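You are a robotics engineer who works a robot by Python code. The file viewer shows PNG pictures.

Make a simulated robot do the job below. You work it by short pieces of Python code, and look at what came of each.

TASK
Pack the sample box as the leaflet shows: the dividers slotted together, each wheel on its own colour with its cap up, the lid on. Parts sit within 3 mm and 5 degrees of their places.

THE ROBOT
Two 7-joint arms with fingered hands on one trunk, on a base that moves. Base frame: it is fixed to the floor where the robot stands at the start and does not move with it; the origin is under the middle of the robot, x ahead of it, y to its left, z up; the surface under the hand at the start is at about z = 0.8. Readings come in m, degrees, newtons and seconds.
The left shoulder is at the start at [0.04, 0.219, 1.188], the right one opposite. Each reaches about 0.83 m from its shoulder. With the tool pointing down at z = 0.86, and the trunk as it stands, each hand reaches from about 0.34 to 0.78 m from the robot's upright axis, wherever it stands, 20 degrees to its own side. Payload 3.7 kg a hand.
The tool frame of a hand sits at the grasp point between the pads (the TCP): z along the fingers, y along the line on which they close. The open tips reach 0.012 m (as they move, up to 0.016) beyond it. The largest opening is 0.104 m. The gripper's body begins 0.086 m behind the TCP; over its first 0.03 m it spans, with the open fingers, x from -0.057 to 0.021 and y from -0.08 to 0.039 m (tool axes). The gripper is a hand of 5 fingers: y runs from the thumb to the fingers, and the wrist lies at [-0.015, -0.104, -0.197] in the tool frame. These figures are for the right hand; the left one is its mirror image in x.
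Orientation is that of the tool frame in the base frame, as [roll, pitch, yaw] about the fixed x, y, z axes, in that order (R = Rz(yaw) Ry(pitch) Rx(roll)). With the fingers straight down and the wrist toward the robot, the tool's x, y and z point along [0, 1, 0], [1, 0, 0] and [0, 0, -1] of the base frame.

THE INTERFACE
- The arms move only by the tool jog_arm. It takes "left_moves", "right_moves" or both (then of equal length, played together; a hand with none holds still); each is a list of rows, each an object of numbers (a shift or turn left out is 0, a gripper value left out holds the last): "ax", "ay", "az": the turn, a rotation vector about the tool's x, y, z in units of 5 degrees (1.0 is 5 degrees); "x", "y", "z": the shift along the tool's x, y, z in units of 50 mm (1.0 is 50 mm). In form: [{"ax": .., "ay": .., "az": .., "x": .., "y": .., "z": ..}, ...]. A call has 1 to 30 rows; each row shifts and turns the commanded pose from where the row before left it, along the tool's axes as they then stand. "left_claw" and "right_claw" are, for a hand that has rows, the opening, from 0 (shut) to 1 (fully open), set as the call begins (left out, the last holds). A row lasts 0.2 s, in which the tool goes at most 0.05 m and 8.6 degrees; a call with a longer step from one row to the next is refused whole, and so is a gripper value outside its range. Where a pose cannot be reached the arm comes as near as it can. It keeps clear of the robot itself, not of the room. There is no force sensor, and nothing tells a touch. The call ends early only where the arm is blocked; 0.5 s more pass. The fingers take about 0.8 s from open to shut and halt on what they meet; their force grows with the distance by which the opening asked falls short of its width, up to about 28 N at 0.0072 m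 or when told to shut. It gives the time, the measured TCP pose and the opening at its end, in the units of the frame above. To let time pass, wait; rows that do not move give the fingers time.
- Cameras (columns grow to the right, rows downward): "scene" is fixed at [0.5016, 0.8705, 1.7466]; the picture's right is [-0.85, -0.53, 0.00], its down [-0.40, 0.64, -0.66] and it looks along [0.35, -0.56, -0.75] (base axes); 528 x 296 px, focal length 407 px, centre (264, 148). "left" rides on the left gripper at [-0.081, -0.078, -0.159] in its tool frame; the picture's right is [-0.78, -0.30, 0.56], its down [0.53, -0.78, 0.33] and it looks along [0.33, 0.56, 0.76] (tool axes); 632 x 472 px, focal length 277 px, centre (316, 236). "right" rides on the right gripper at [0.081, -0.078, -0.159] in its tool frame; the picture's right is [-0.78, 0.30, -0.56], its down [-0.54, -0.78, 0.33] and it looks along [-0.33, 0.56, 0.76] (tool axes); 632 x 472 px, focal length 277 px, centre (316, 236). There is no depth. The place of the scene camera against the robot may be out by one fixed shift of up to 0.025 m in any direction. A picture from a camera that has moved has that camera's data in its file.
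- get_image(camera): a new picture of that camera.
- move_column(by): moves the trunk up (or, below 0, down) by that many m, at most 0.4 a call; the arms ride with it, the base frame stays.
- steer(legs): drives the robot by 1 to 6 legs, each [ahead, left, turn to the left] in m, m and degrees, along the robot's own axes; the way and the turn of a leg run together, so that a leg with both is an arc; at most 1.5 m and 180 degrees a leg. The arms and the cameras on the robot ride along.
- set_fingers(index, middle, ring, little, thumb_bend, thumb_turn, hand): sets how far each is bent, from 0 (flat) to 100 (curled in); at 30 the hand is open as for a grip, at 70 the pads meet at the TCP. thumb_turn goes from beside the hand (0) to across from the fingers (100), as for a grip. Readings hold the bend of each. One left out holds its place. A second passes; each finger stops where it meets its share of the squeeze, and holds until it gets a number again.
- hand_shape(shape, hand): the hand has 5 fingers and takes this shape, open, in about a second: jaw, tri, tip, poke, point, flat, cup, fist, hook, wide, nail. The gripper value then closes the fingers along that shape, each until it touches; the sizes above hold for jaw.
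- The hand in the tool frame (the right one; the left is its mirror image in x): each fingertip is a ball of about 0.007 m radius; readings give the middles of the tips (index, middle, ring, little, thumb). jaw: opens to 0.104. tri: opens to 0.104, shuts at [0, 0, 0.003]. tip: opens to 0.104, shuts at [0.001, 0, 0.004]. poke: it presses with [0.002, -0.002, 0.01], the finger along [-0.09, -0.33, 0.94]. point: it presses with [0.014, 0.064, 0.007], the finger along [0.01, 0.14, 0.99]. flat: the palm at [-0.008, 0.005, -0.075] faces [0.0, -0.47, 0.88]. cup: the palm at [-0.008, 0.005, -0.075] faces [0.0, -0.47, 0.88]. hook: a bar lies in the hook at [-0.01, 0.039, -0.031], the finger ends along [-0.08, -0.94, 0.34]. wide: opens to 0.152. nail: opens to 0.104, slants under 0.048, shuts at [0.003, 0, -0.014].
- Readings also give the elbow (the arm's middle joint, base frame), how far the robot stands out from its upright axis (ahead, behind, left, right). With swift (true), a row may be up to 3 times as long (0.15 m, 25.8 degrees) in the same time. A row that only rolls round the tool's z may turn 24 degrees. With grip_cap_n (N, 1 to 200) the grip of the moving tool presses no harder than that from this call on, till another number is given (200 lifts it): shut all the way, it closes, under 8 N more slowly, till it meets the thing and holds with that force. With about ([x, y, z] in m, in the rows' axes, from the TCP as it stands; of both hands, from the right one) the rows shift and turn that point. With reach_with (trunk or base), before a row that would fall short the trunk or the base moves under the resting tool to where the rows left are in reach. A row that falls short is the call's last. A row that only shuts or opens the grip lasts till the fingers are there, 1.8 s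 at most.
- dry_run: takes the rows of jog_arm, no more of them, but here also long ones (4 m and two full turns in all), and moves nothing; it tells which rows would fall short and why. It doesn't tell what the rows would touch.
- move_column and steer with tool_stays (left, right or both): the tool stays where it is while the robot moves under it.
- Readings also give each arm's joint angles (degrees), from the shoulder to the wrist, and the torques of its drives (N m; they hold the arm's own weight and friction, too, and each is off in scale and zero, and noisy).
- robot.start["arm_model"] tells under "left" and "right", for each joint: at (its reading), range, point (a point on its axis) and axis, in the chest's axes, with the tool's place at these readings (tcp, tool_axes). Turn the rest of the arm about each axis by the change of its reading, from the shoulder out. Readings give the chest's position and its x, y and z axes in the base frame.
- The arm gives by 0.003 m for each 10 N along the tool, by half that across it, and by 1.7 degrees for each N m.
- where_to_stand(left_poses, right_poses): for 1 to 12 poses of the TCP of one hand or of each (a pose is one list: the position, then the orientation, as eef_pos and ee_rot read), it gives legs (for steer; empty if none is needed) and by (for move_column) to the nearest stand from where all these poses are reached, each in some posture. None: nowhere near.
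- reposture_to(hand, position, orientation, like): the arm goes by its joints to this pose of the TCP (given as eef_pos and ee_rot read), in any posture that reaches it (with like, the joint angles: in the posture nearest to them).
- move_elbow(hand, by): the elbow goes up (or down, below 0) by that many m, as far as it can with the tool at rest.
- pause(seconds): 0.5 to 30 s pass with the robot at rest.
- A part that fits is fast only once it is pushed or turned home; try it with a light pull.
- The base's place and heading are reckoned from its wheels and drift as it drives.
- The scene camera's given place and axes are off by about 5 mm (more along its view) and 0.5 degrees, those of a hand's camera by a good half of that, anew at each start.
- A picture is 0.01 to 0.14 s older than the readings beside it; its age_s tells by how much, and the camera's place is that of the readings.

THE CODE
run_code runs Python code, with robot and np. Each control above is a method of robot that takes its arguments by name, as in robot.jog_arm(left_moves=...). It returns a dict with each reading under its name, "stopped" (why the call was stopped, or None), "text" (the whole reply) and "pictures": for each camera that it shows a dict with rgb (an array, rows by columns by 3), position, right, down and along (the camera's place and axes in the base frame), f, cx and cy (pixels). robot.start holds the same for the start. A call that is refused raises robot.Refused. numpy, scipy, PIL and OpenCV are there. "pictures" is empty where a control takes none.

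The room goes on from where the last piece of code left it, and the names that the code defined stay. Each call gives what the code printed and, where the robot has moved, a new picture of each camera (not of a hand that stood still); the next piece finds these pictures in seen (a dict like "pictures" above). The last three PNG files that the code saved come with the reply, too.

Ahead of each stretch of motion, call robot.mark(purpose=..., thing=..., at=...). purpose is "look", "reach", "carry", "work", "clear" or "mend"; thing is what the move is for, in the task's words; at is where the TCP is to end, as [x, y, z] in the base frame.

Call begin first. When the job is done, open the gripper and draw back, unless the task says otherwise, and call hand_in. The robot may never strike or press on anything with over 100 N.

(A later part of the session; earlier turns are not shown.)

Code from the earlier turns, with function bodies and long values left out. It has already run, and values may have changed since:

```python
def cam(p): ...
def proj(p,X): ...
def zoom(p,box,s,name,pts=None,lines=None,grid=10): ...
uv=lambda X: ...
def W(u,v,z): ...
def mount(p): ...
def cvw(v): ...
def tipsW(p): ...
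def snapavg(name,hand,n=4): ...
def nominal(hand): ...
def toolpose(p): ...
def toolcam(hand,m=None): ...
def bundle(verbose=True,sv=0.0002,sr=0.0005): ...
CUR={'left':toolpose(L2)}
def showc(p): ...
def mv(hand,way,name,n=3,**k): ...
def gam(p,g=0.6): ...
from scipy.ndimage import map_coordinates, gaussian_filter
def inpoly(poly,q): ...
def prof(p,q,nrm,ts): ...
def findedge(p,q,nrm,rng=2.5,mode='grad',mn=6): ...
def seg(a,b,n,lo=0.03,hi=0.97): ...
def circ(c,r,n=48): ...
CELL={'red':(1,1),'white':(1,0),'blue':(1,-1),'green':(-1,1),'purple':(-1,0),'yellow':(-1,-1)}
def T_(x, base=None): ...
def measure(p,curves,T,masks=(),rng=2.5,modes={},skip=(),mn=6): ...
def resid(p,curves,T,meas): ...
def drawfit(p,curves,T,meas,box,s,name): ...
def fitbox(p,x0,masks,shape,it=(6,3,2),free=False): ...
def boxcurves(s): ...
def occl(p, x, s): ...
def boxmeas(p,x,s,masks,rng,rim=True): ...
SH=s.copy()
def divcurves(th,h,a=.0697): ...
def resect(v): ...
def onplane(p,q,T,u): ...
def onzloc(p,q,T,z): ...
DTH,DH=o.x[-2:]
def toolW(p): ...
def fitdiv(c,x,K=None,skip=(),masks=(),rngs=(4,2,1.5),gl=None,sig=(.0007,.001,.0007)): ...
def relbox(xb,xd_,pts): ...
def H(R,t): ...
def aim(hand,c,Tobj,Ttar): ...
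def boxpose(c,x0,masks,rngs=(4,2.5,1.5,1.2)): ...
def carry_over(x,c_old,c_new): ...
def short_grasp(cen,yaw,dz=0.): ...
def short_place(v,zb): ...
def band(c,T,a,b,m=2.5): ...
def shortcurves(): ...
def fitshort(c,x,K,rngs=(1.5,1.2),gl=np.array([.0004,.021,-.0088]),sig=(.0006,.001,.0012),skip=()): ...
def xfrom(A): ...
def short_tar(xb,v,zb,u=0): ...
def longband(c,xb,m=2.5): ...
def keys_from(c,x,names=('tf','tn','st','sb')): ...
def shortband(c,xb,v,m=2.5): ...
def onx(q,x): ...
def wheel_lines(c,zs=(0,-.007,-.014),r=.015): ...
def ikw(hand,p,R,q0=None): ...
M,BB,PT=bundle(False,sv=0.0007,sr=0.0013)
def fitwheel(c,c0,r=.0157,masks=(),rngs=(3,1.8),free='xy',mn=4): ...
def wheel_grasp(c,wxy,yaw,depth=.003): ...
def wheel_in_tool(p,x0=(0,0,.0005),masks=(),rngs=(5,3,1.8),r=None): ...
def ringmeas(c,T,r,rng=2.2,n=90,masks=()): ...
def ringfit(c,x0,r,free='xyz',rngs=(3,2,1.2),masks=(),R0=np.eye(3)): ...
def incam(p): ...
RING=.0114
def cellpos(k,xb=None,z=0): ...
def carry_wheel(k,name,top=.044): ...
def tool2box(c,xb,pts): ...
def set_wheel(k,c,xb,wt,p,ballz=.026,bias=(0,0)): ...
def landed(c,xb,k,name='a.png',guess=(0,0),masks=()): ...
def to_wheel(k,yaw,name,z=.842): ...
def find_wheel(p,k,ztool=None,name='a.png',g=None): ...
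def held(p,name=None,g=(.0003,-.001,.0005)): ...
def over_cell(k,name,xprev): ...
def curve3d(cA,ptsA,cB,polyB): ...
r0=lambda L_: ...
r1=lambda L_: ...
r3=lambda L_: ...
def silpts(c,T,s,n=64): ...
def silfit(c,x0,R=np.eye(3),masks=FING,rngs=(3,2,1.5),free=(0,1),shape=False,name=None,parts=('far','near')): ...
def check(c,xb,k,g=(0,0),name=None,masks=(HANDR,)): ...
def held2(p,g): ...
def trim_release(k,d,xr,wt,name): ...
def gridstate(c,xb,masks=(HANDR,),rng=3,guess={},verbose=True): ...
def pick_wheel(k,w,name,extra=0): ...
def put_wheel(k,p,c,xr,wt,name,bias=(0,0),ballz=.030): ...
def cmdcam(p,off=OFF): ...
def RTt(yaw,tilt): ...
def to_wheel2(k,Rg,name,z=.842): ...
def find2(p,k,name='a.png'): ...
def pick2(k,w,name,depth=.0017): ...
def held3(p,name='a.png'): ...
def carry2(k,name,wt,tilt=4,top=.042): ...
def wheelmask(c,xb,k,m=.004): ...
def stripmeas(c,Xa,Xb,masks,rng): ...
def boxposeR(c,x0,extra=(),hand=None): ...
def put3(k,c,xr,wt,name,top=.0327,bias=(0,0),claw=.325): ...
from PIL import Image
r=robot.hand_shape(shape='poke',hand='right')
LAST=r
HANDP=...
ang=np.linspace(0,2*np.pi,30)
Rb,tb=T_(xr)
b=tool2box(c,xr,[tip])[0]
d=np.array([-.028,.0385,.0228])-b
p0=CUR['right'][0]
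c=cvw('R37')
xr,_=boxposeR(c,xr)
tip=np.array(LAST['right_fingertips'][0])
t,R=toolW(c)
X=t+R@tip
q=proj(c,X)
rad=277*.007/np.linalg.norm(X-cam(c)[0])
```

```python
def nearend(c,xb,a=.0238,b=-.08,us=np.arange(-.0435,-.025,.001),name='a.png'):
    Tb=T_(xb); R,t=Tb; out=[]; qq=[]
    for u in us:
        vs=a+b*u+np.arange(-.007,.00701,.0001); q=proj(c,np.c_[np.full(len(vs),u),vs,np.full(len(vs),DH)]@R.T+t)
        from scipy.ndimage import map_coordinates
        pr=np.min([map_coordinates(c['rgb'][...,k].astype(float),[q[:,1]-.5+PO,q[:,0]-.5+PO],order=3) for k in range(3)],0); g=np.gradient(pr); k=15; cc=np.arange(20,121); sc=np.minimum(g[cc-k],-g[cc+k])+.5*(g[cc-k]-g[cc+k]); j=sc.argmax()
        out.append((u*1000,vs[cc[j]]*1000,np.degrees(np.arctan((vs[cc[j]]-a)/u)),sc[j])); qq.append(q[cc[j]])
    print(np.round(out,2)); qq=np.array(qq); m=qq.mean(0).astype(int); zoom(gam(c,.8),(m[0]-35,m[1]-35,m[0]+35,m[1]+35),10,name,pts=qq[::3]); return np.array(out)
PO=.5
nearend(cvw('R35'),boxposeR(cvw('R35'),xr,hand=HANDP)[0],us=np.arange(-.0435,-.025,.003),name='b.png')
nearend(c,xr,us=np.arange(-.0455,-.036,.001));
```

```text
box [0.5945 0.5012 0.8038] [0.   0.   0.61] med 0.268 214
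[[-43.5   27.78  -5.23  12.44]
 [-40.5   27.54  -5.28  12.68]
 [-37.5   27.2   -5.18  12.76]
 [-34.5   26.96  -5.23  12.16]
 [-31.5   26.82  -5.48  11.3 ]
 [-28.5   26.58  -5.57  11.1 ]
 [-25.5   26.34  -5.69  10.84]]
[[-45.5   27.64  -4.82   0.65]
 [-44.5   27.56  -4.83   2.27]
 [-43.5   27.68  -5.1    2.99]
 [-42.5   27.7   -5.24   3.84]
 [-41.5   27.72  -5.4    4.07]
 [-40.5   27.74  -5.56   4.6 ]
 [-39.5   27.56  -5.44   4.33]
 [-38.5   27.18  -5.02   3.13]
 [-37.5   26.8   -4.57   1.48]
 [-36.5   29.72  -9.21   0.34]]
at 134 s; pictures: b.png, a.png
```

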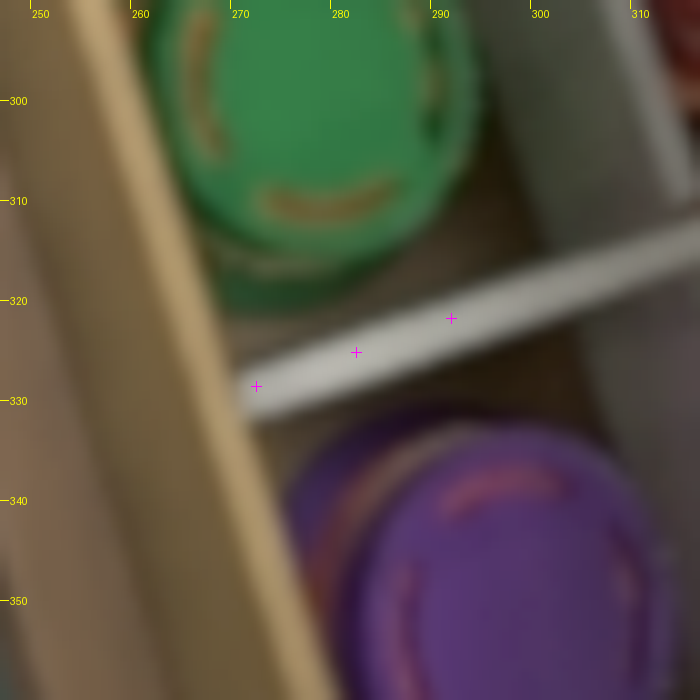

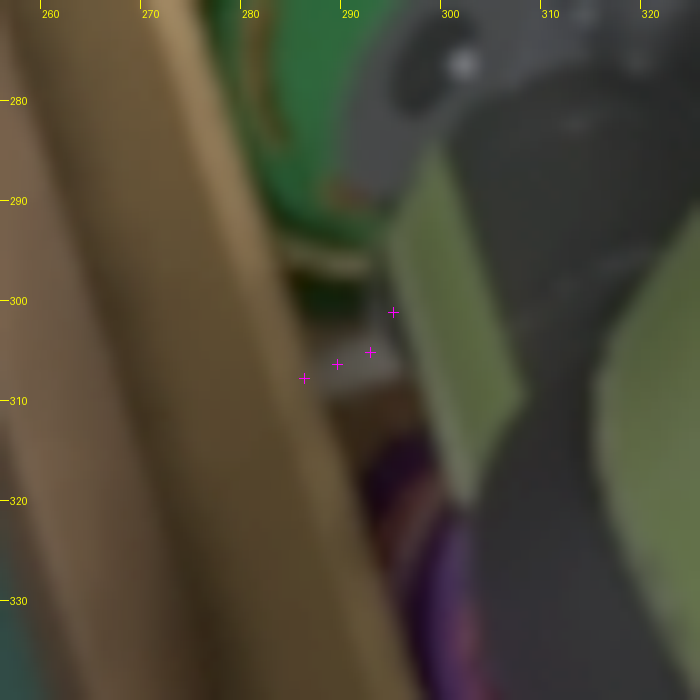

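```python
PO=0.
Rb,tb=T_(xr); b=tool2box(c,xr,[tip])[0]; p0=CUR['right'][0]; to=lambda x:p0+Rb@(np.array(x)-b)
robot.mark(purpose='mend',thing='left short divider',at=to([-.027,.0327,.0228]).tolist())
p=mv('right',[(to([-.027,.038,.036]),None),(to([-.027,.038,.0228]),None,.007),(to([-.027,.0327,.0228]),None,.002)],'R38',n=5,vmax=.01,blend=.002)
c=cvw('R38'); xr,_=boxposeR(c,xr); tip=np.array(LAST['right_fingertips'][0]); print(tool2box(c,xr,[tip])*1000)
nearend(c,xr,b=-.02,us=np.arange(-.0455,-.034,.001));
```

```text
right t 136.0 uvz [0.5772 0.542  0.8246] yaw 45.4 zaxis [-0.0025  0.0025 -1.    ] gap 0.0002 stopped None chest [0.274, 0.3142, 1.1879]
  tips [[0.0034, -0.0103, -0.0015], [-0.0087, -0.0032, -0.0467], [-0.0251, -0.0068, -0.0559], [-0.0369, -0.0088, -0.0617], [0.0162, 0.0067, -0.0389]] bend [74.0, 93.0, 95.0, 96.0, 100.0, 86.0]
  q [68.8, 5.3, -95.9, 88.2, -139.7, 55.7, -128.3] tau [16.05, -2.33, 7.5, 1.72, -0.34, -0.46, -0.06]
  cmd [0.5793 0.5413 0.825 ] cam-cmd [-1.8 -1.5  0.4] read-cmd [-2.1  0.7 -0.4] rot cam-cmd [-0.    0.1  -0.01]
box [0.595  0.5024 0.805 ] [0.   0.   0.21] med 0.233 166
[[-27.03972729  32.62048904  21.92938729]]
[[-4.550e+01  2.891e+01 -6.410e+00  4.700e-01]
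 [-4.450e+01  2.389e+01 -1.200e-01  2.250e+00]
 [-4.350e+01  2.407e+01 -3.600e-01  4.220e+00]
 [-4.250e+01  2.395e+01 -2.000e-01  4.170e+00]
 [-4.150e+01  2.383e+01 -4.000e-02  4.110e+00]
 [-4.050e+01  2.381e+01 -1.000e-02  3.870e+00]
 [-3.950e+01  2.379e+01  1.000e-02  3.880e+00]
 [-3.850e+01  2.377e+01  4.000e-02  4.480e+00]
 [-3.750e+01  2.375e+01  8.000e-02  4.550e+00]
 [-3.650e+01  2.383e+01 -5.000e-02  3.750e+00]
 [-3.550e+01  2.331e+01  7.900e-01  1.080e+00]
 [-3.450e+01  2.079e+01  4.990e+00  1.410e+00]]
at 136 s; pictures: scene, right, a.png
```

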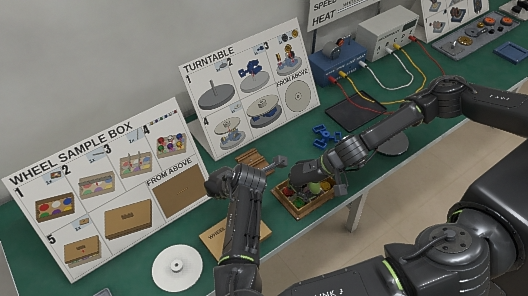

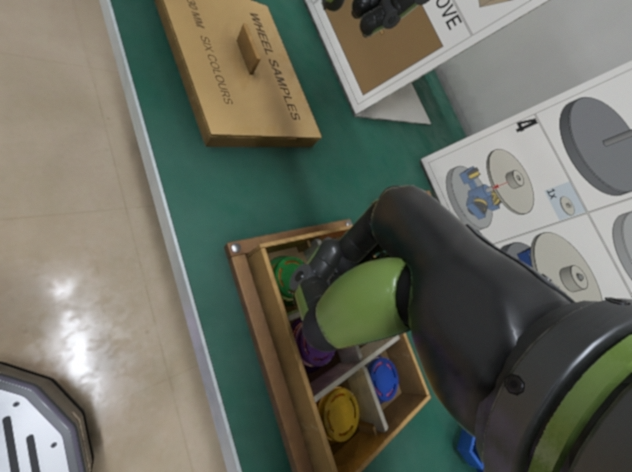

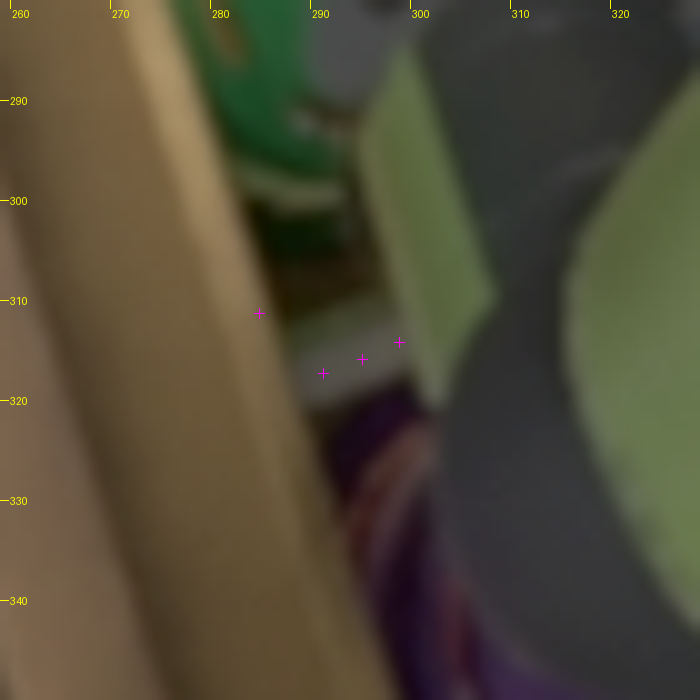

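```python
Rb,tb=T_(xr); p0=CUR['right'][0]; e=W(.655,.470,.875)
robot.mark(purpose='clear',thing='left short divider',at=e.tolist())
p=mv('right',[(p0+Rb@[.001,.003,.001],None,.003),(p0+Rb@[.003,.004,.03],None,.012),(e,None)],'R39',n=8,vmax=.03,blend=.012)
c=cvw('R39'); xr,me=boxposeR(c,xr)
for k in CELL: 
    try: check(c,xr,k)
    except Exception as ex: print(k,'-',ex)
gs=gridstate(c,xr,rng=4,guess=dict(left=(.0238,0),right=(-.0247,.025)))
q=proj(c,xr[:3]).astype(int); zoom(gam(c,.8),(q[0]-110,q[1]-120,q[0]+110,q[1]+120),4,'a.png')
```

```text
right t 138.4 uvz [0.6527 0.4699 0.8764] yaw 45.4 zaxis [-0.0012  0.0012 -1.    ] gap 0.0002 stopped None chest [0.2715, 0.3142, 1.1867]
  tips [[0.0034, -0.0103, -0.0015], [-0.0087, -0.0032, -0.0467], [-0.0251, -0.0068, -0.0559], [-0.0369, -0.0088, -0.0617], [0.0162, 0.0067, -0.0389]] bend [74.0, 93.0, 95.0, 96.0, 100.0, 86.0]
  q [75.9, 15.6, -91.5, 86.7, -124.0, 51.8, -144.5] tau [17.53, -0.88, 7.82, 1.48, -0.34, -0.5, 0.05]
  cmd [0.655 0.47  0.875] cam-cmd [-1.7 -2.2  1.2] read-cmd [-2.3 -0.1  1.4] rot cam-cmd [0.07 0.03 0.18]
box [0.5957 0.502  0.8048] [-0.   -0.    0.29] med 0.283 282
red ring [ 0.42 -0.63] 0.23 63 edge [ 0.5  -1.18] 0.37 58
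white ring [-1.36  0.39] 0.26 45 edge [-2.3   2.06] 0.38 68
blue ring [-0.57  0.58] 0.17 58 edge [-0.83  0.38] 0.29 62
green ring [-0.35  0.24] 0.16 67 edge [ 0.36 -0.02] 0.34 61
purple ring [1.69 0.33] 0.16 65 edge [2.16 0.71] 0.75 63
yellow ring [0.68 0.28] 0.06 68 edge [-0.01  0.24] 0.1 50
left centre 23.28 mm  angle -0.48 deg  n 50 span -43..43 med 0.09
right centre -24.74 mm  angle 1.47 deg  n 50 span -43..43 med 0.04
long centre 0.29 mm  angle 0.01 deg  n 57 span -66..66 med 0.07
at 138 s; pictures: scene, right, a.png
```

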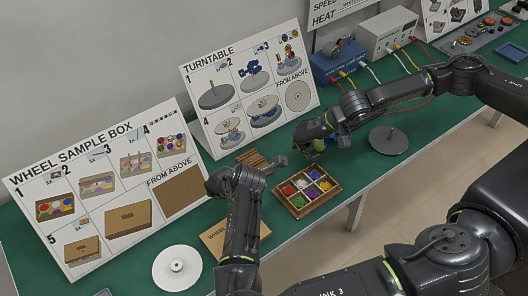

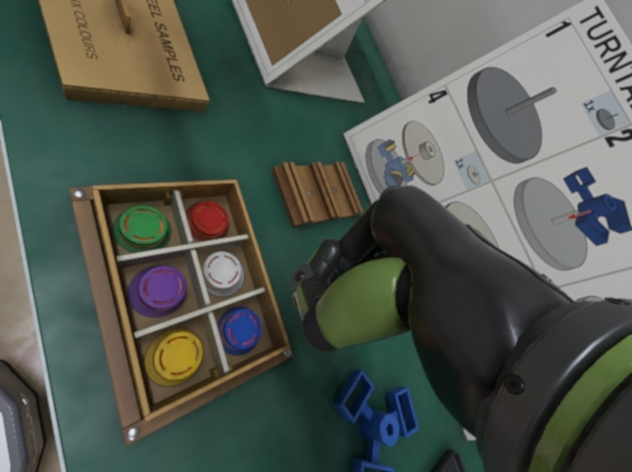

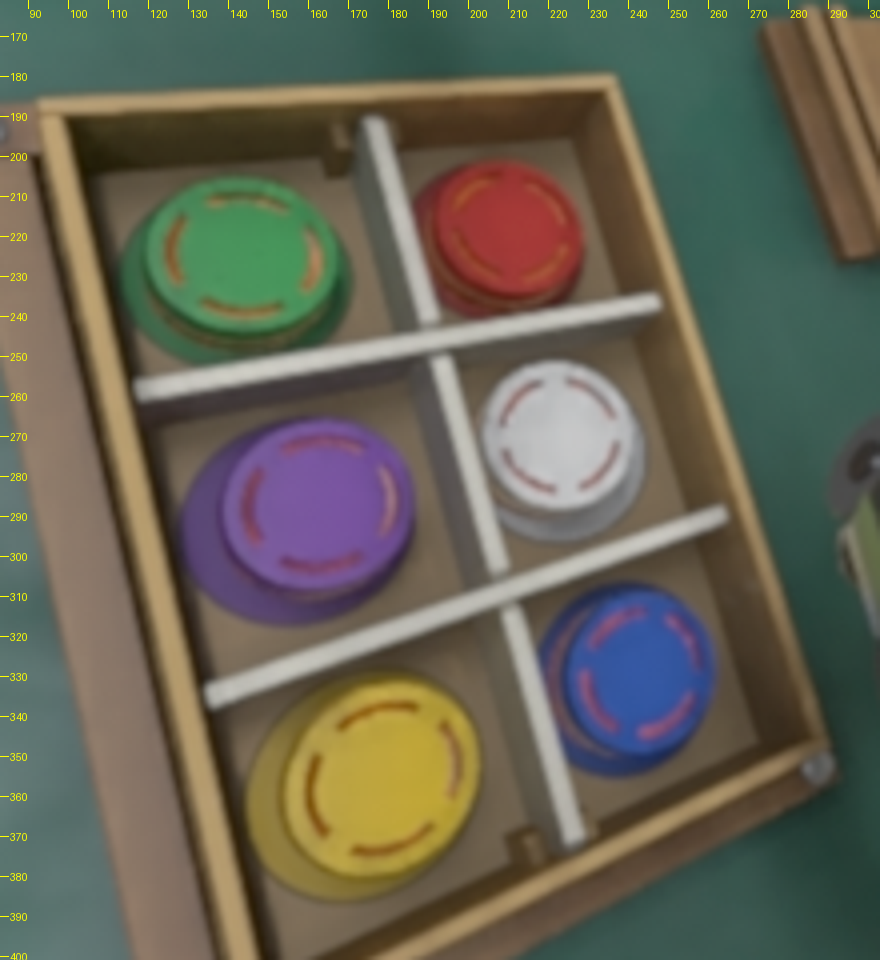

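```python
Rb,tb=T_(xr); P=[]
for k,(i,j) in CELL.items():
    P+= [proj(c,circ([i*.0241,j*.048,.012],.0154,28)[0]@Rb.T+tb), proj(c,circ([i*.0241,j*.048,0],.0192,16)[0]@Rb.T+tb)]
P=np.vstack(P); zoom(gam(c,.8),(120,235,260,325),8,'a.png',pts=P)
print(SH); print({k:uv(v) for k,v in PT.items() if 'lid' in k})
```

```text
[ 4.85088333e-02  4.80000000e-02  1.86478160e-02  7.38700212e-02
  4.98485128e-02  2.78842332e-03  2.53375376e-02  9.65851300e-05
  3.18461229e-05 -1.88011974e-04 -5.16969930e-05 -6.18359581e-05
  5.55031798e-04]
{'lid_c': array([0.6998, 0.6474, 0.818 ]), 'lid_d': array([0.5925, 0.6468, 0.8187]), 'lid_b': array([0.6978, 0.803 , 0.8201])}
at 138 s; pictures: a.png
```

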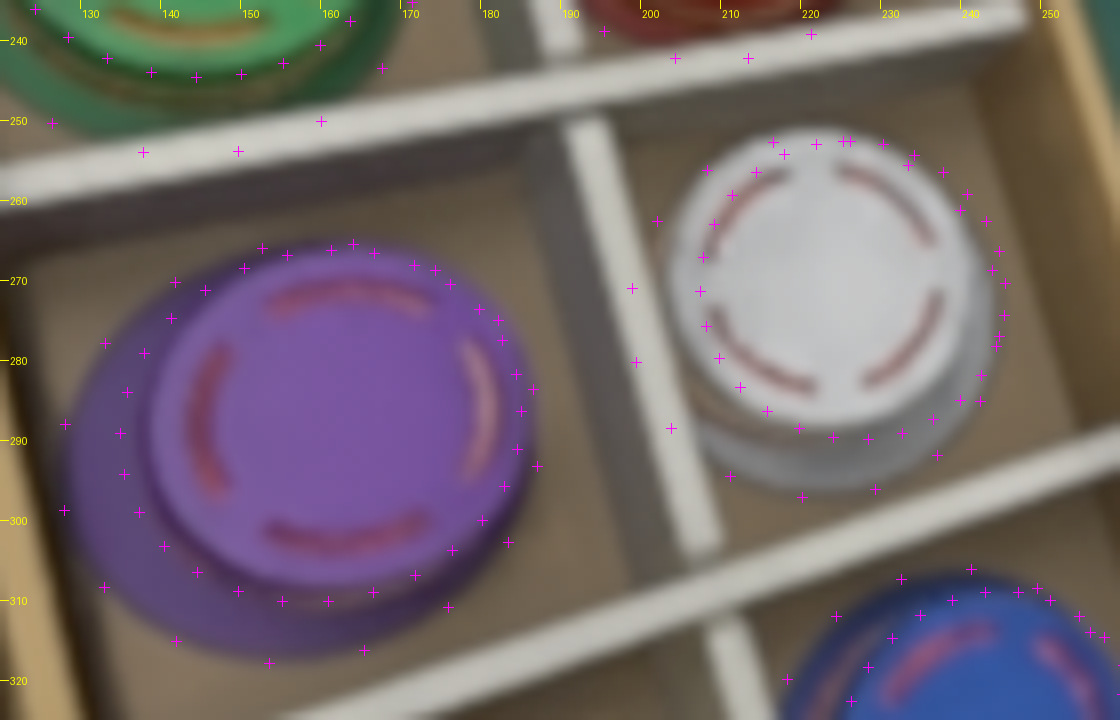

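```python
print(RING)
def topview(c,xb,z,k=None,half=.026,res=.0001,centre=None):
    R,t=T_(xb); i,j=CELL[k]; g=np.arange(-half,half,res); V,U=np.meshgrid(-g,-g)
    q=proj(c,np.c_[U.ravel()+i*.0241,V.ravel()+j*.048,np.full(U.size,z)]@R.T+t)
    return np.stack([map_coordinates(c['rgb'][...,n].astype(float),[q[:,1]-.5,q[:,0]-.5],order=3).reshape(U.shape) for n in range(3)],-1)
import cv2
def tv(c,xb,k,z=.012):
    im=np.ascontiguousarray((255*(np.clip(topview(c,xb,z,k),0,255)/255)**.75).astype(np.uint8)); n=im.shape[0]//2
    for r_ in(154,115): cv2.circle(im,(n,n),r_,(0,255,255),1)
    cv2.circle(im,(n,n),30,(255,0,255),1); return cv2.resize(im,(420,420),interpolation=cv2.INTER_AREA)
Image.fromarray(np.vstack([np.hstack([tv(c,xr,k) for k in ks]) for ks in(('red','white','blue'),('green','purple','yellow'))])).save('a.png')
```

```text
0.0114
at 138 s; pictures: a.png
```

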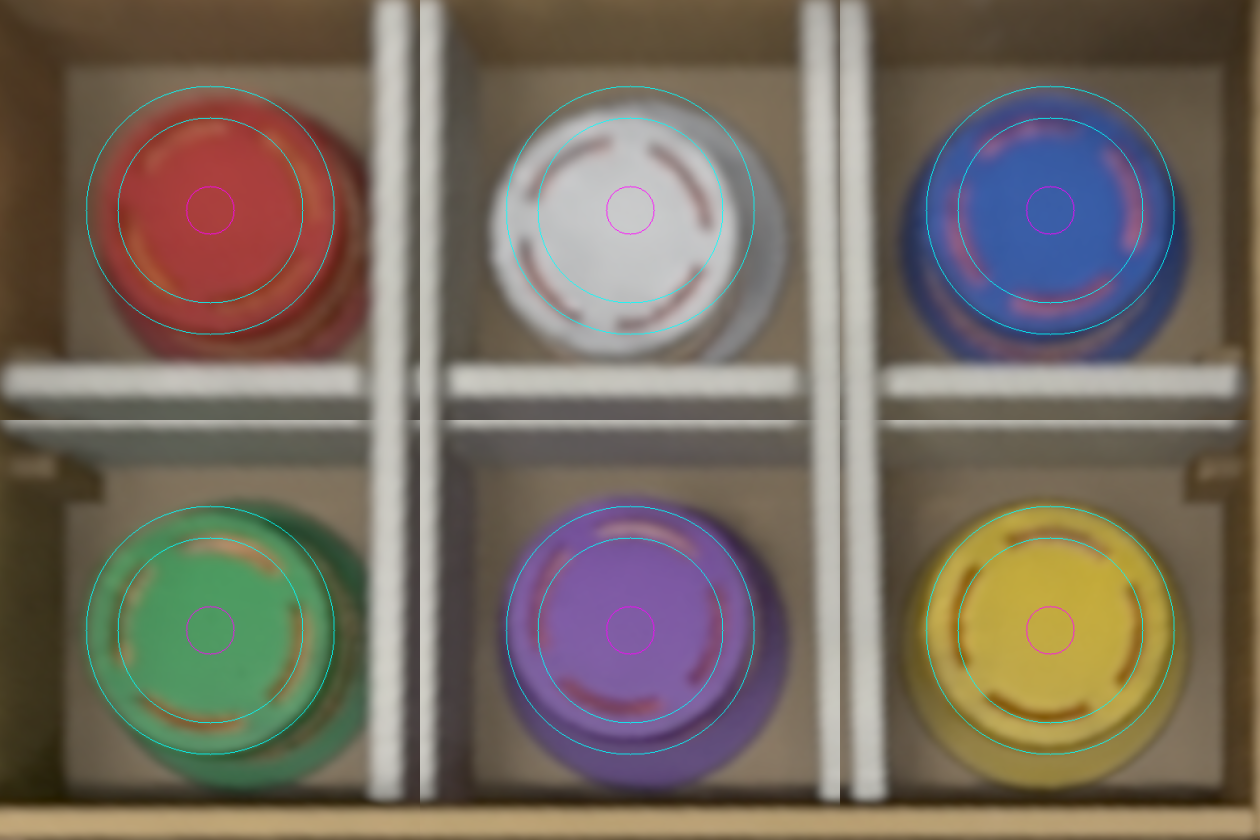

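```python
c35=cvw('R35'); x35,_=boxposeR(c35,xr,hand=HANDP)
check(c,xr,'white',g=(-.0027,.0018),name='b.png'); check(c35,x35,'white',g=(-.003,.0018),masks=[HANDP])
Image.fromarray(np.vstack([np.hstack([tv(c35,x35,k) for k in ks]) for ks in(('red','white','blue'),('green','purple','yellow'))])).save('a.png')
print(uv(cam(c)[0]),uv(cam(c35)[0]))
```

```text
box [0.5945 0.5012 0.8038] [0.   0.   0.61] med 0.268 214
white ring [-2.97  1.89] 0.1 69 edge [-3.44  2.11] 0.42 68
white ring [-3.07  1.97] 0.13 65 edge [-3.42  2.04] 0.17 66
[0.5386 0.4683 1.0373] [0.4542 0.5496 1.0309]
at 138 s; pictures: b.png, a.png
```

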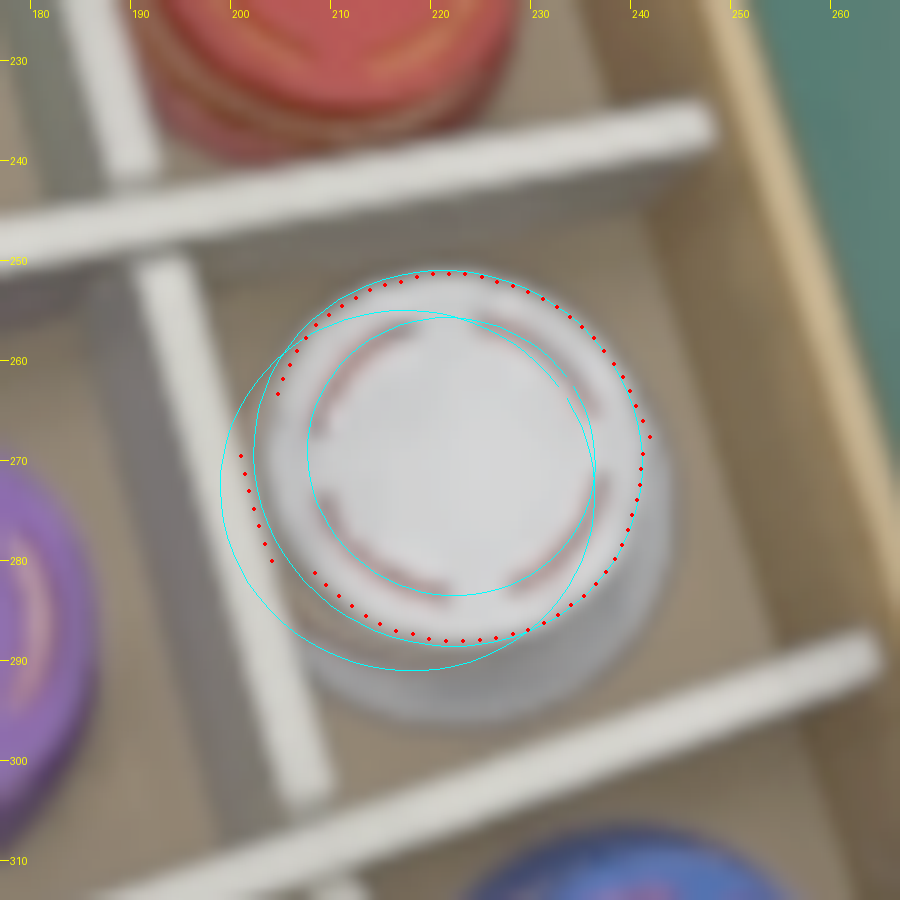

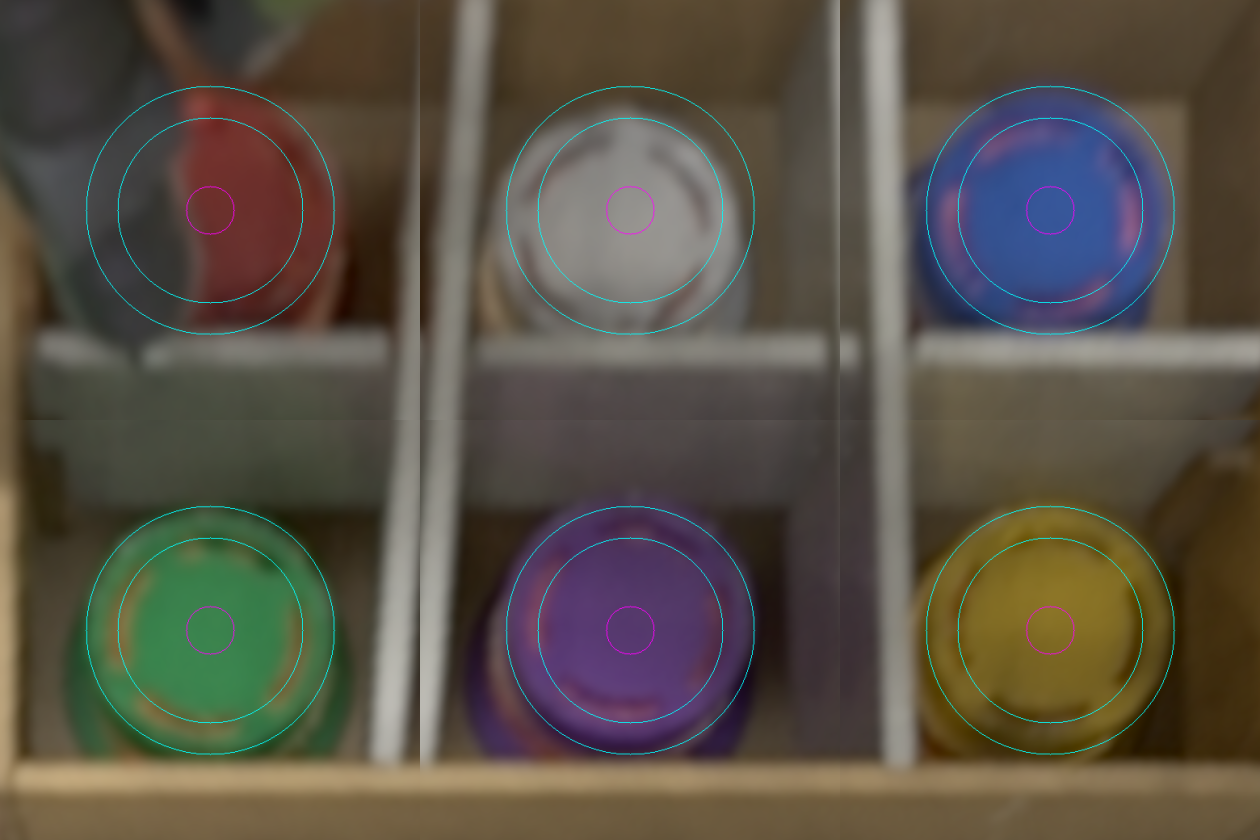

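```python
from scipy.ndimage import gaussian_filter
from scipy.signal import fftconvolve
def wfit(c,xb,k,z=.012,verbose=True,mask=None):
    im=topview(c,xb,z,k,half=.02,res=.0001); n=im.shape[0]//2
    yy,xx=np.mgrid[-n:n,-n:n]; rr=np.hypot(yy,xx)
    body=np.median(im[rr<50],0); ch=lambda a:a/(a.sum(-1,keepdims=True)+10)
    lum=im.sum(-1)/body.sum()
    d=np.linalg.norm(ch(im)-ch(body),axis=-1)*4+np.clip(1-lum,0,1)*(1. if k in('white','yellow') else 0)
    y2,x2=np.mgrid[-145:146,-145:146]; r2=np.hypot(y2,x2)
    ring=lambda r:(lambda a:a/a.sum())(np.exp(-.5*((r2-r)/4)**2))
    K=ring(115)-.5*ring(96)-.5*ring(134)
    s=fftconvolve(np.minimum(d,.6),K,mode='same'); w=45; ss=s[n-w:n+w+1,n-w:n+w+1]; a,b=np.unravel_index(ss.argmax(),ss.shape); off=-np.array([a-w,b-w])*.1
    if verbose: print(k,np.round(off,1),'|%.1f|'%np.hypot(*off),'score %.3f'%ss.max())
    return off/1000
def tvs(c,xb,name,offs):
    def one(k):
        im=np.ascontiguousarray((255*(np.clip(topview(c,xb,.012,k,half=.021),0,255)/255)**.75).astype(np.uint8)); n=im.shape[0]//2
        o=np.round(n-offs[k][::-1]*1e4).astype(int)
        for r_ in(154,115): cv2.circle(im,(int(o[0]),int(o[1])),r_,(0,255,255),1)
        cv2.circle(im,(n,n),30,(255,0,255),1); cv2.circle(im,(int(o[0]),int(o[1])),3,(0,255,255),-1); return im
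    Image.fromarray(np.vstack([np.hstack([one(k) for k in ks]) for ks in(('red','white','blue'),('green','purple','yellow'))])).save(name)
offs={k:wfit(c,xr,k) for k in CELL}; tvs(c,xr,'a.png',offs); print()
o35={k:wfit(c35,x35,k) for k in CELL}
```

```text
red [-1.1 -1.6] |1.9| score 0.107
white [-3.   1.9] |3.6| score 0.272
blue [-1.   0.6] |1.2| score 0.194
green [-0.5 -0.2] |0.5| score 0.236
purple [1.5 0.2] |1.5| score 0.270
yellow [0.6 0.3] |0.7| score 0.296

red [ 0.5 -4.5] |4.5| score 0.032
white [-3.2  1.9] |3.7| score 0.171
blue [-1.6  1.3] |2.1| score 0.119
green [-1.2  0.9] |1.5| score 0.138
purple [1.1 0.4] |1.2| score 0.173
yellow [0.2 0.2] |0.3| score 0.181
at 138 s; pictures: a.png
```

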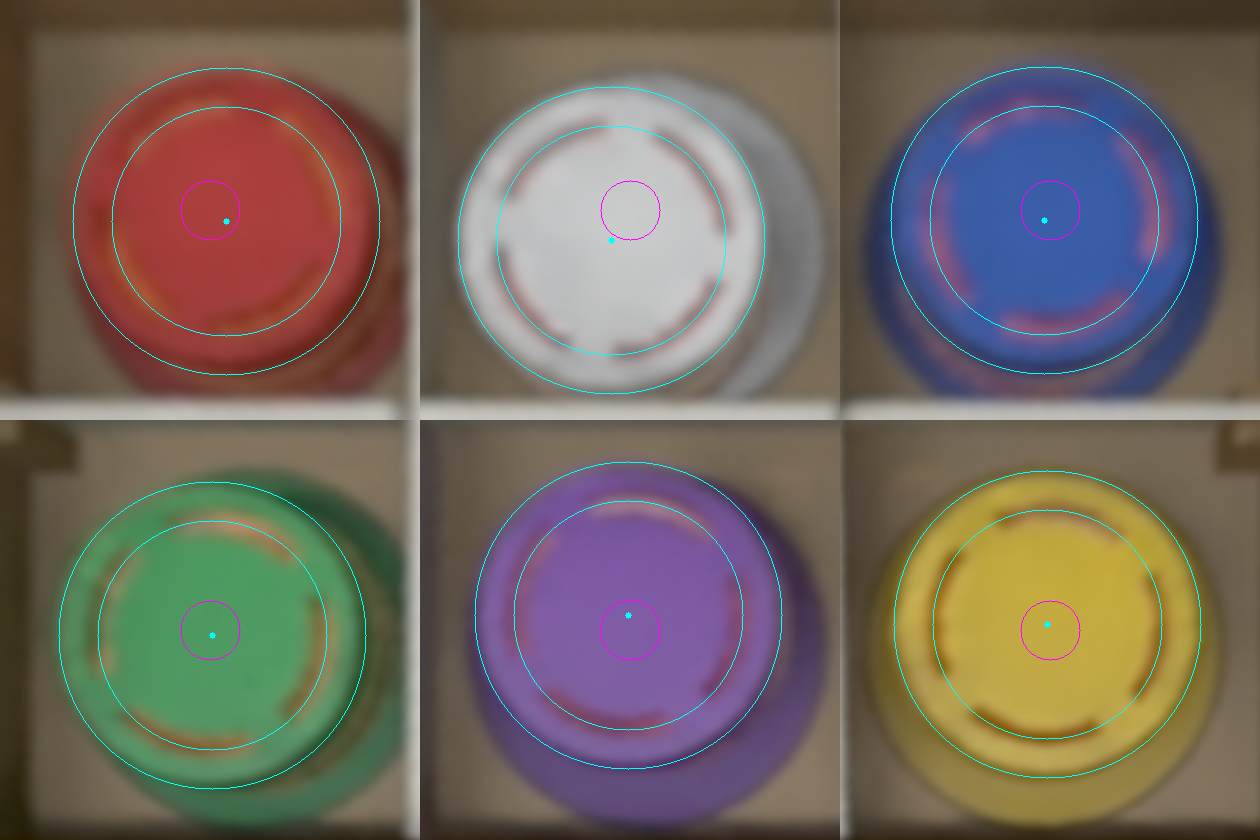

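```python
Rb,tb=T_(xr); tip=np.array([0,.0118,.0061]); b=tool2box(c,xr,[tip])[0]; p0=CUR['right'][0]; to=lambda x:p0+Rb@(np.array(x)-b)
robot.mark(purpose='mend',thing='white wheel',at=to([.0241,0,.018]).tolist())
r=robot.set_fingers(index=61,thumb_bend=0,thumb_turn=9,hand='right'); print(r['right_fingertips'],r['right_bend'])
p=mv('right',[(to([.0215,.0019,.048]),None),(to([.0211,.0019,.034]),None,.012)],'R40',n=6,vmax=.025,blend=.012)
c=cvw('R40'); xr,_=boxposeR(c,xr,hand=HANDP); tip=np.array(LAST['right_fingertips'][0]); print(tool2box(c,xr,[tip])*1000)
wfit(c,xr,'white')
t,R=toolW(c); X=t+R@tip; q=proj(c,X); rad=277*.007/np.linalg.norm(X-cam(c)[0])
zoom(gam(c,.8),(230,200,390,360),6,'a.png',pts=np.c_[q[0]+rad*np.cos(ang),q[1]+rad*np.sin(ang)])
```

```text
[[0.0042, -0.0063, 0.0012], [-0.0087, -0.0032, -0.0467], [-0.0251, -0.0068, -0.0559], [-0.0369, -0.0088, -0.0617], [0.0259, -0.0002, -0.0265]] [73.0, 93.0, 95.0, 96.0, 100.0, 75.0]
right t 141.4 uvz [0.609  0.497  0.8441] yaw 45.4 zaxis [-0.0025  0.0025 -1.    ] gap 0.0389 stopped None chest [0.2714, 0.3145, 1.1867]
  tips [[0.0048, 0.0028, 0.0036], [-0.0087, -0.0032, -0.0467], [-0.0251, -0.0068, -0.0559], [-0.0369, -0.0088, -0.0617], [0.0443, -0.0286, -0.0123]] bend [70.0, 93.0, 95.0, 96.0, 50.0, 72.0]
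  q [71.8, 12.6, -94.0, 90.8, -133.7, 53.8, -134.5] tau [16.38, -1.98, 7.63, 1.86, -0.38, -0.42, -0.01]
  cmd [0.6101 0.4978 0.8437] cam-cmd [-0.4 -3.6  0.3] read-cmd [-1.2 -0.8  0.4] rot cam-cmd [-0.03  0.11  0.13]
box [0.5961 0.5014 0.8037] [-0.    0.    0.33] med 0.195 204
[[12.07811455 -1.87336224 36.69647138]]
white [ 1.2 -4.4] |4.6| score 0.025
at 141 s; pictures: scene, right, a.png
```

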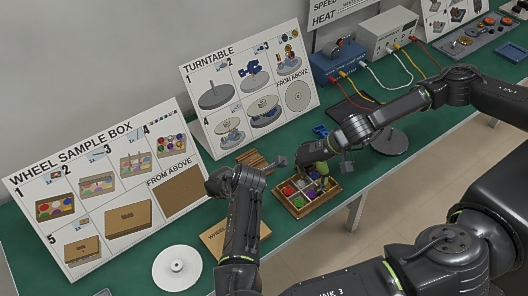

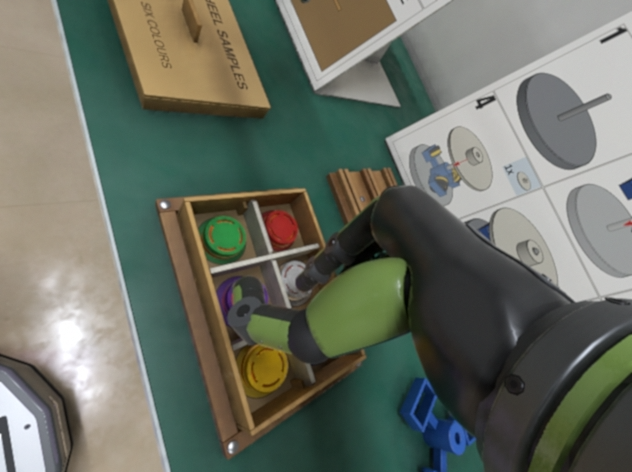

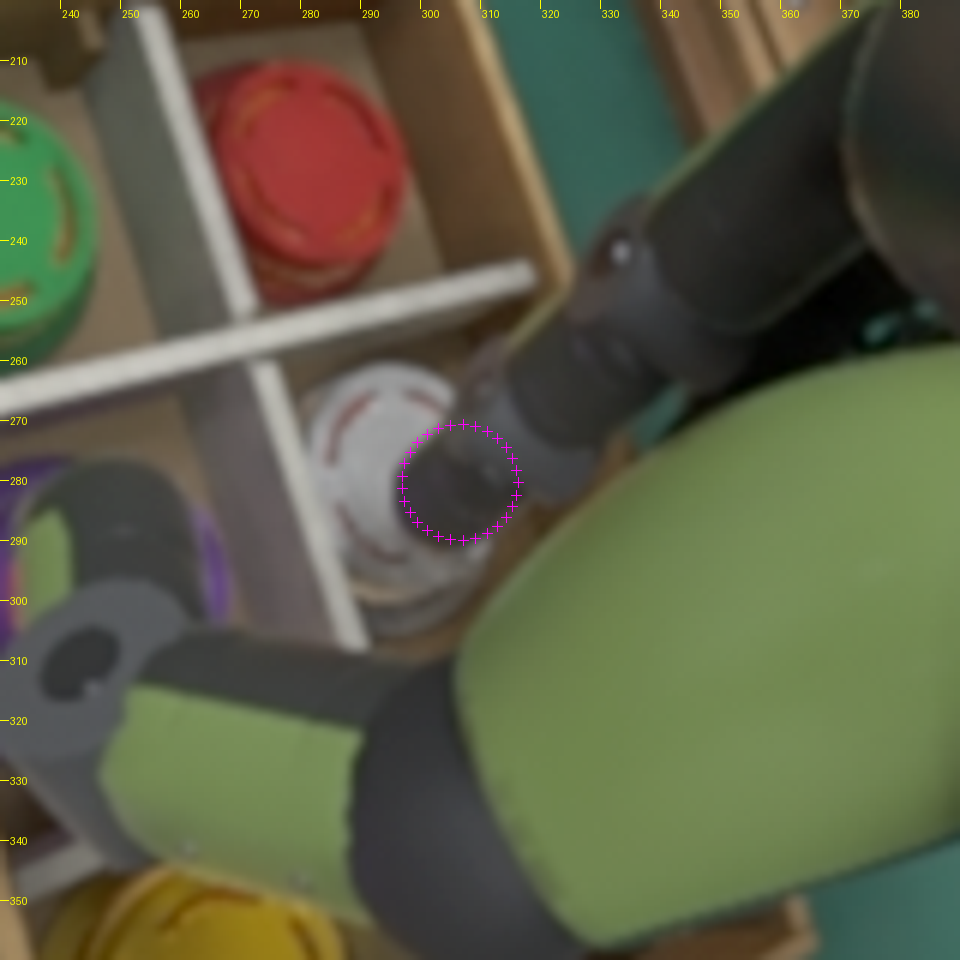

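```python
LAST=robot.pause(seconds=1.0); print(LAST['right_fingertips'],LAST['right_bend'],LAST['right_shape'])
```

```text
[[0.0057, 0.0068, 0.0051], [-0.0087, -0.0032, -0.0467], [-0.0251, -0.0068, -0.0559], [-0.0369, -0.0088, -0.0617], [0.0532, -0.0443, -0.0111]] [66.0, 93.0, 95.0, 96.0, 39.0, 68.0] fingers
at 142 s; pictures: scene, right
```

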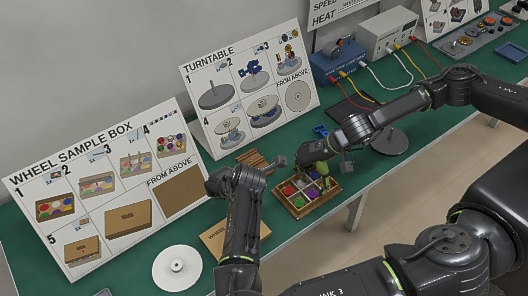

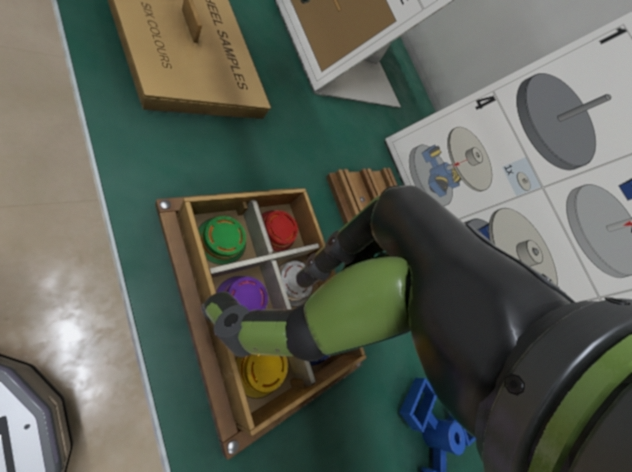

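```python
Rb,tb=T_(xr); tip=np.array([.006,.013,.0066]); b=tool2box(c,xr,[tip])[0]; p0=CUR['right'][0]; to=lambda x:p0+Rb@(np.array(x)-b)
p=mv('right',[(to([.0211,.0019,.033]),None)],'R41',n=6,vmax=.004,cap=20,extra=3)
c=cvw('R41'); xr,_=boxposeR(c,xr); tip=np.array(LAST['right_fingertips'][0]); print(tool2box(c,xr,LAST['right_fingertips'])*1000)
```

```text
right t 144.1 uvz [0.6094 0.4938 0.843 ] yaw 45.4 zaxis [-0.0012  0.0012 -1.    ] gap 0.1069 stopped None chest [0.2714, 0.3144, 1.1867]
  tips [[0.0066, 0.0119, 0.0055], [-0.0087, -0.0032, -0.0467], [-0.0251, -0.0068, -0.0559], [-0.0369, -0.0088, -0.0617], [0.0828, -0.0697, -0.0419]] bend [61.0, 93.0, 95.0, 96.0, 0.0, 42.0]
  q [71.8, 13.1, -94.1, 90.9, -133.7, 53.4, -134.8] tau [16.38, -1.71, 7.56, 1.64, -0.35, -0.44, 0.01]
  cmd [0.6128 0.4935 0.843 ] cam-cmd [-2.5 -3.3  0.1] read-cmd [-3.5  0.3  0. ] rot cam-cmd [0.01 0.11 0.04]
box [0.5956 0.5011 0.804 ] [0.   0.   0.22] med 0.228 206
[[ 18.42892665   2.20109126  33.53019103]
 [ 18.71780562 -19.30165487  85.72682366]
 [ 27.81638057 -33.42606634  94.90707063]
 [ 34.77779783 -43.1704044  100.69209833]
 [-93.05100731  -1.85709785  81.1486268 ]]
at 144 s; pictures: scene, right
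```

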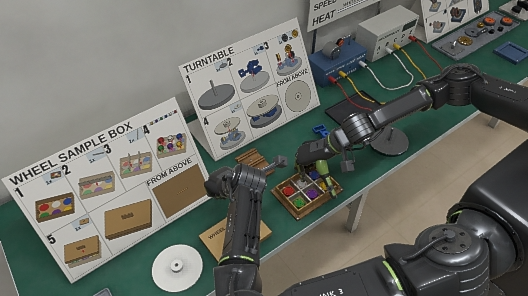

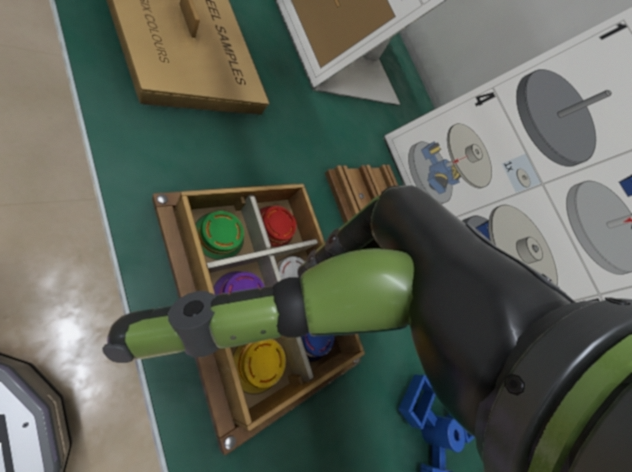

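```python
Rb,tb=T_(xr); b=tool2box(c,xr,[tip])[0]; p0=CUR['right'][0]; to=lambda x:p0+Rb@(np.array(x)-b)
p=mv('right',[(to([.0205,.0019,.0225]),None)],'R42',n=6,vmax=.003,extra=2)
c=cvw('R42'); xr,_=boxposeR(c,xr,hand=HANDP); tip=np.array(LAST['right_fingertips'][0]); print(tool2box(c,xr,LAST['right_fingertips'])*1000)
wfit(c,xr,'white')
t,R=toolW(c); X=t+R@tip; q=proj(c,X); rad=277*.007/np.linalg.norm(X-cam(c)[0])
zoom(gam(c,.8),(250,220,370,340),8,'a.png',pts=np.c_[q[0]+rad*np.cos(ang),q[1]+rad*np.sin(ang)])
```

```text
right t 146.0 uvz [0.6123 0.493  0.8323] yaw 45.4 zaxis [-0.0025  0.0025 -1.    ] gap 0.1321 stopped None chest [0.2714, 0.3144, 1.1867]
  tips [[0.0062, 0.0188, 0.004], [-0.0087, -0.0032, -0.0467], [-0.0251, -0.0068, -0.0559], [-0.0369, -0.0088, -0.0617], [0.1039, -0.0537, -0.0775]] bend [60.0, 93.0, 95.0, 96.0, 0.0, 14.0]
  q [70.8, 12.8, -94.6, 89.3, -134.3, 52.0, -135.2] tau [16.29, -1.46, 7.77, 1.73, -0.31, -0.45, 0.0]
  cmd [0.6149 0.4932 0.832 ] cam-cmd [-2.  -1.4 -0.2] read-cmd [-2.6 -0.2  0.3] rot cam-cmd [-0.01  0.05  0.16]
box [0.5955 0.503  0.804 ] [0.  0.  0.3] med 0.188 187
[[ 26.21039194   6.44605681  23.81469124]
 [ 21.30699799 -19.6471831   74.52563246]
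 [ 30.40458273 -33.76255351  83.72075454]
 [ 37.36588962 -43.50044475  89.51676011]
 [-94.11200441  23.96000173 105.42089609]]
white [-4.5 -4.5] |6.4| score 0.018
at 146 s; pictures: scene, right, a.png
```

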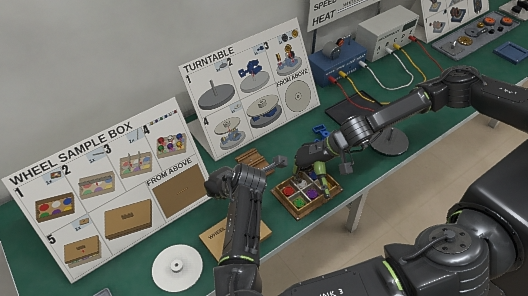

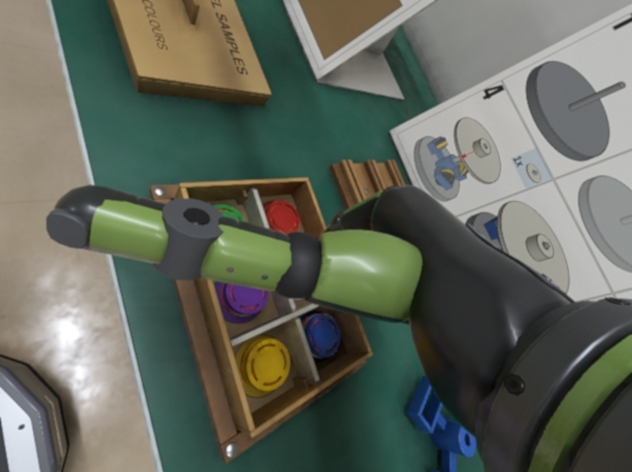

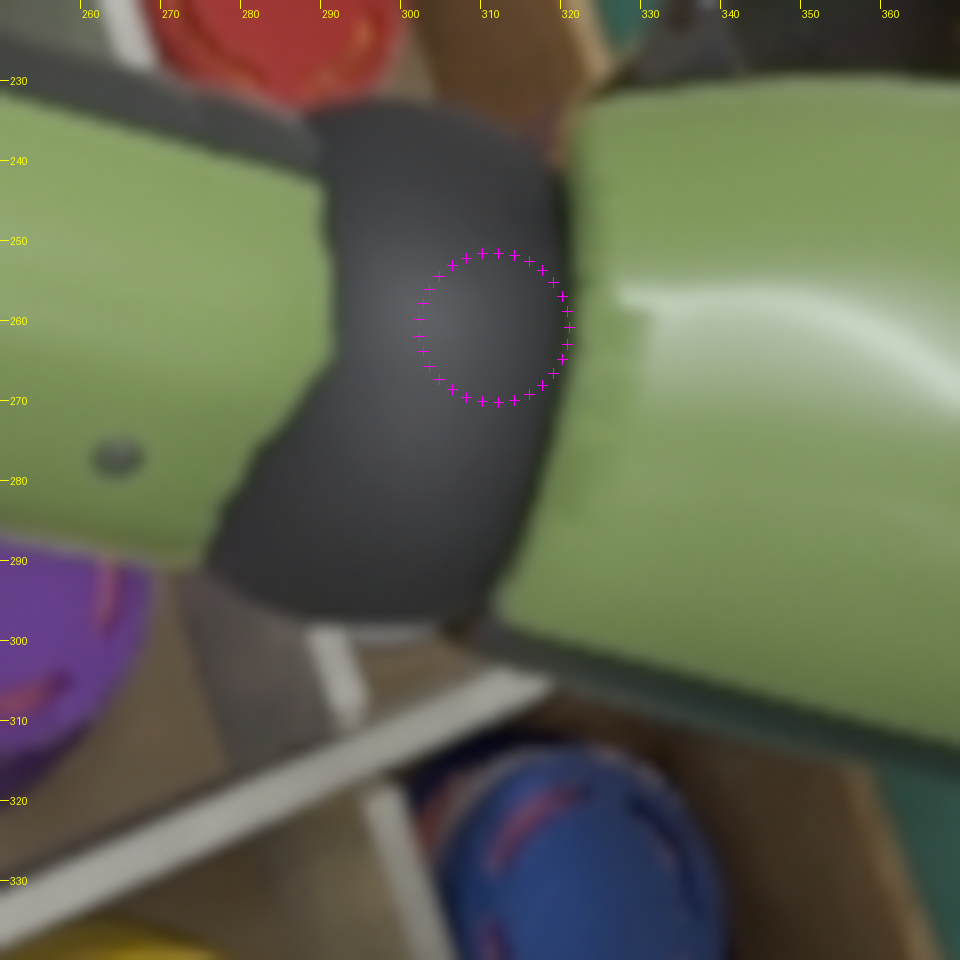

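```python
LAST=robot.set_fingers(thumb_turn=95,thumb_bend=5,hand='right'); print(LAST['right_fingertips'],LAST['right_bend'],LAST['time'])
```

```text
[[0.0062, 0.0188, 0.004], [-0.0087, -0.0032, -0.0467], [-0.0251, -0.0068, -0.0559], [-0.0369, -0.0088, -0.0617], [0.0745, -0.0723, -0.0317]] [61.0, 93.0, 95.0, 96.0, 0.0, 49.0] 147.3
at 147 s; pictures: scene, right
```

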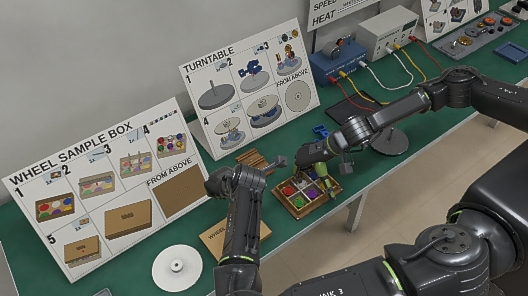

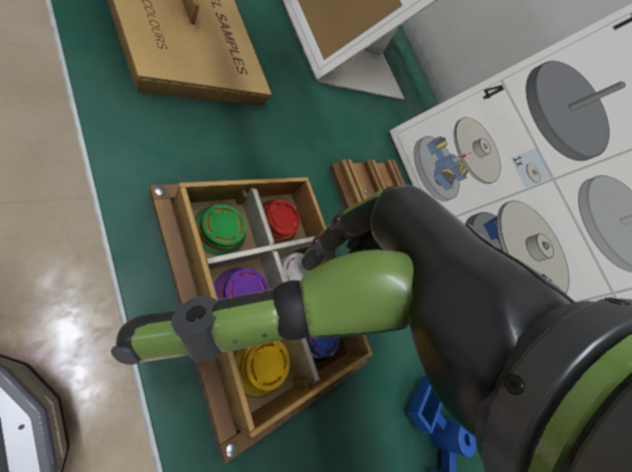

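```python
LAST=robot.set_fingers(thumb_turn=70,thumb_bend=0,hand='right'); print(LAST['right_fingertips'],LAST['right_bend'],LAST['time'])
p=snapavg('R43','right',6); c=cvw('R43'); xr,_=boxposeR(c,xr); tip=np.array(LAST['right_fingertips'][0]); print(tool2box(c,xr,LAST['right_fingertips'])*1000)
def wlook(c,xb,k='white',name='a.png'):
    o=wfit(c,xb,k); im=np.ascontiguousarray((255*(np.clip(topview(c,xb,.012,k,half=.024,res=.00005),0,255)/255)**.75).astype(np.uint8)); n=im.shape[0]//2
    for r_ in(308,230,60): cv2.circle(im,(n,n),r_,(255,0,255),1)
    oo=np.round(n-o[::-1]*2e4).astype(int)
    for r_ in(308,230,4): cv2.circle(im,(int(oo[0]),int(oo[1])),r_,(0,255,255),1)
    Image.fromarray(im).save(name); return o
wlook(c,xr)
```

```text
[[0.0062, 0.0188, 0.004], [-0.0087, -0.0032, -0.0467], [-0.0251, -0.0068, -0.0559], [-0.0369, -0.0088, -0.0617], [0.0464, -0.0777, -0.0162]] [61.0, 93.0, 95.0, 96.0, 0.0, 62.0] 148.2
box [0.5955 0.503  0.804 ] [-0.    0.    0.31] med 0.204 210
[[ 26.30386249   6.36321126  23.86694382]
 [ 21.3842533  -19.72239009  74.58024432]
 [ 30.47469781 -33.84084299  83.7776954 ]
 [ 37.43112777 -43.58122606  89.57536907]
 [-70.2508746  -33.65753832  44.16108949]]
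white [-3.3  1.8] |3.8| score 0.061
at 148 s; pictures: scene, right, a.png
```

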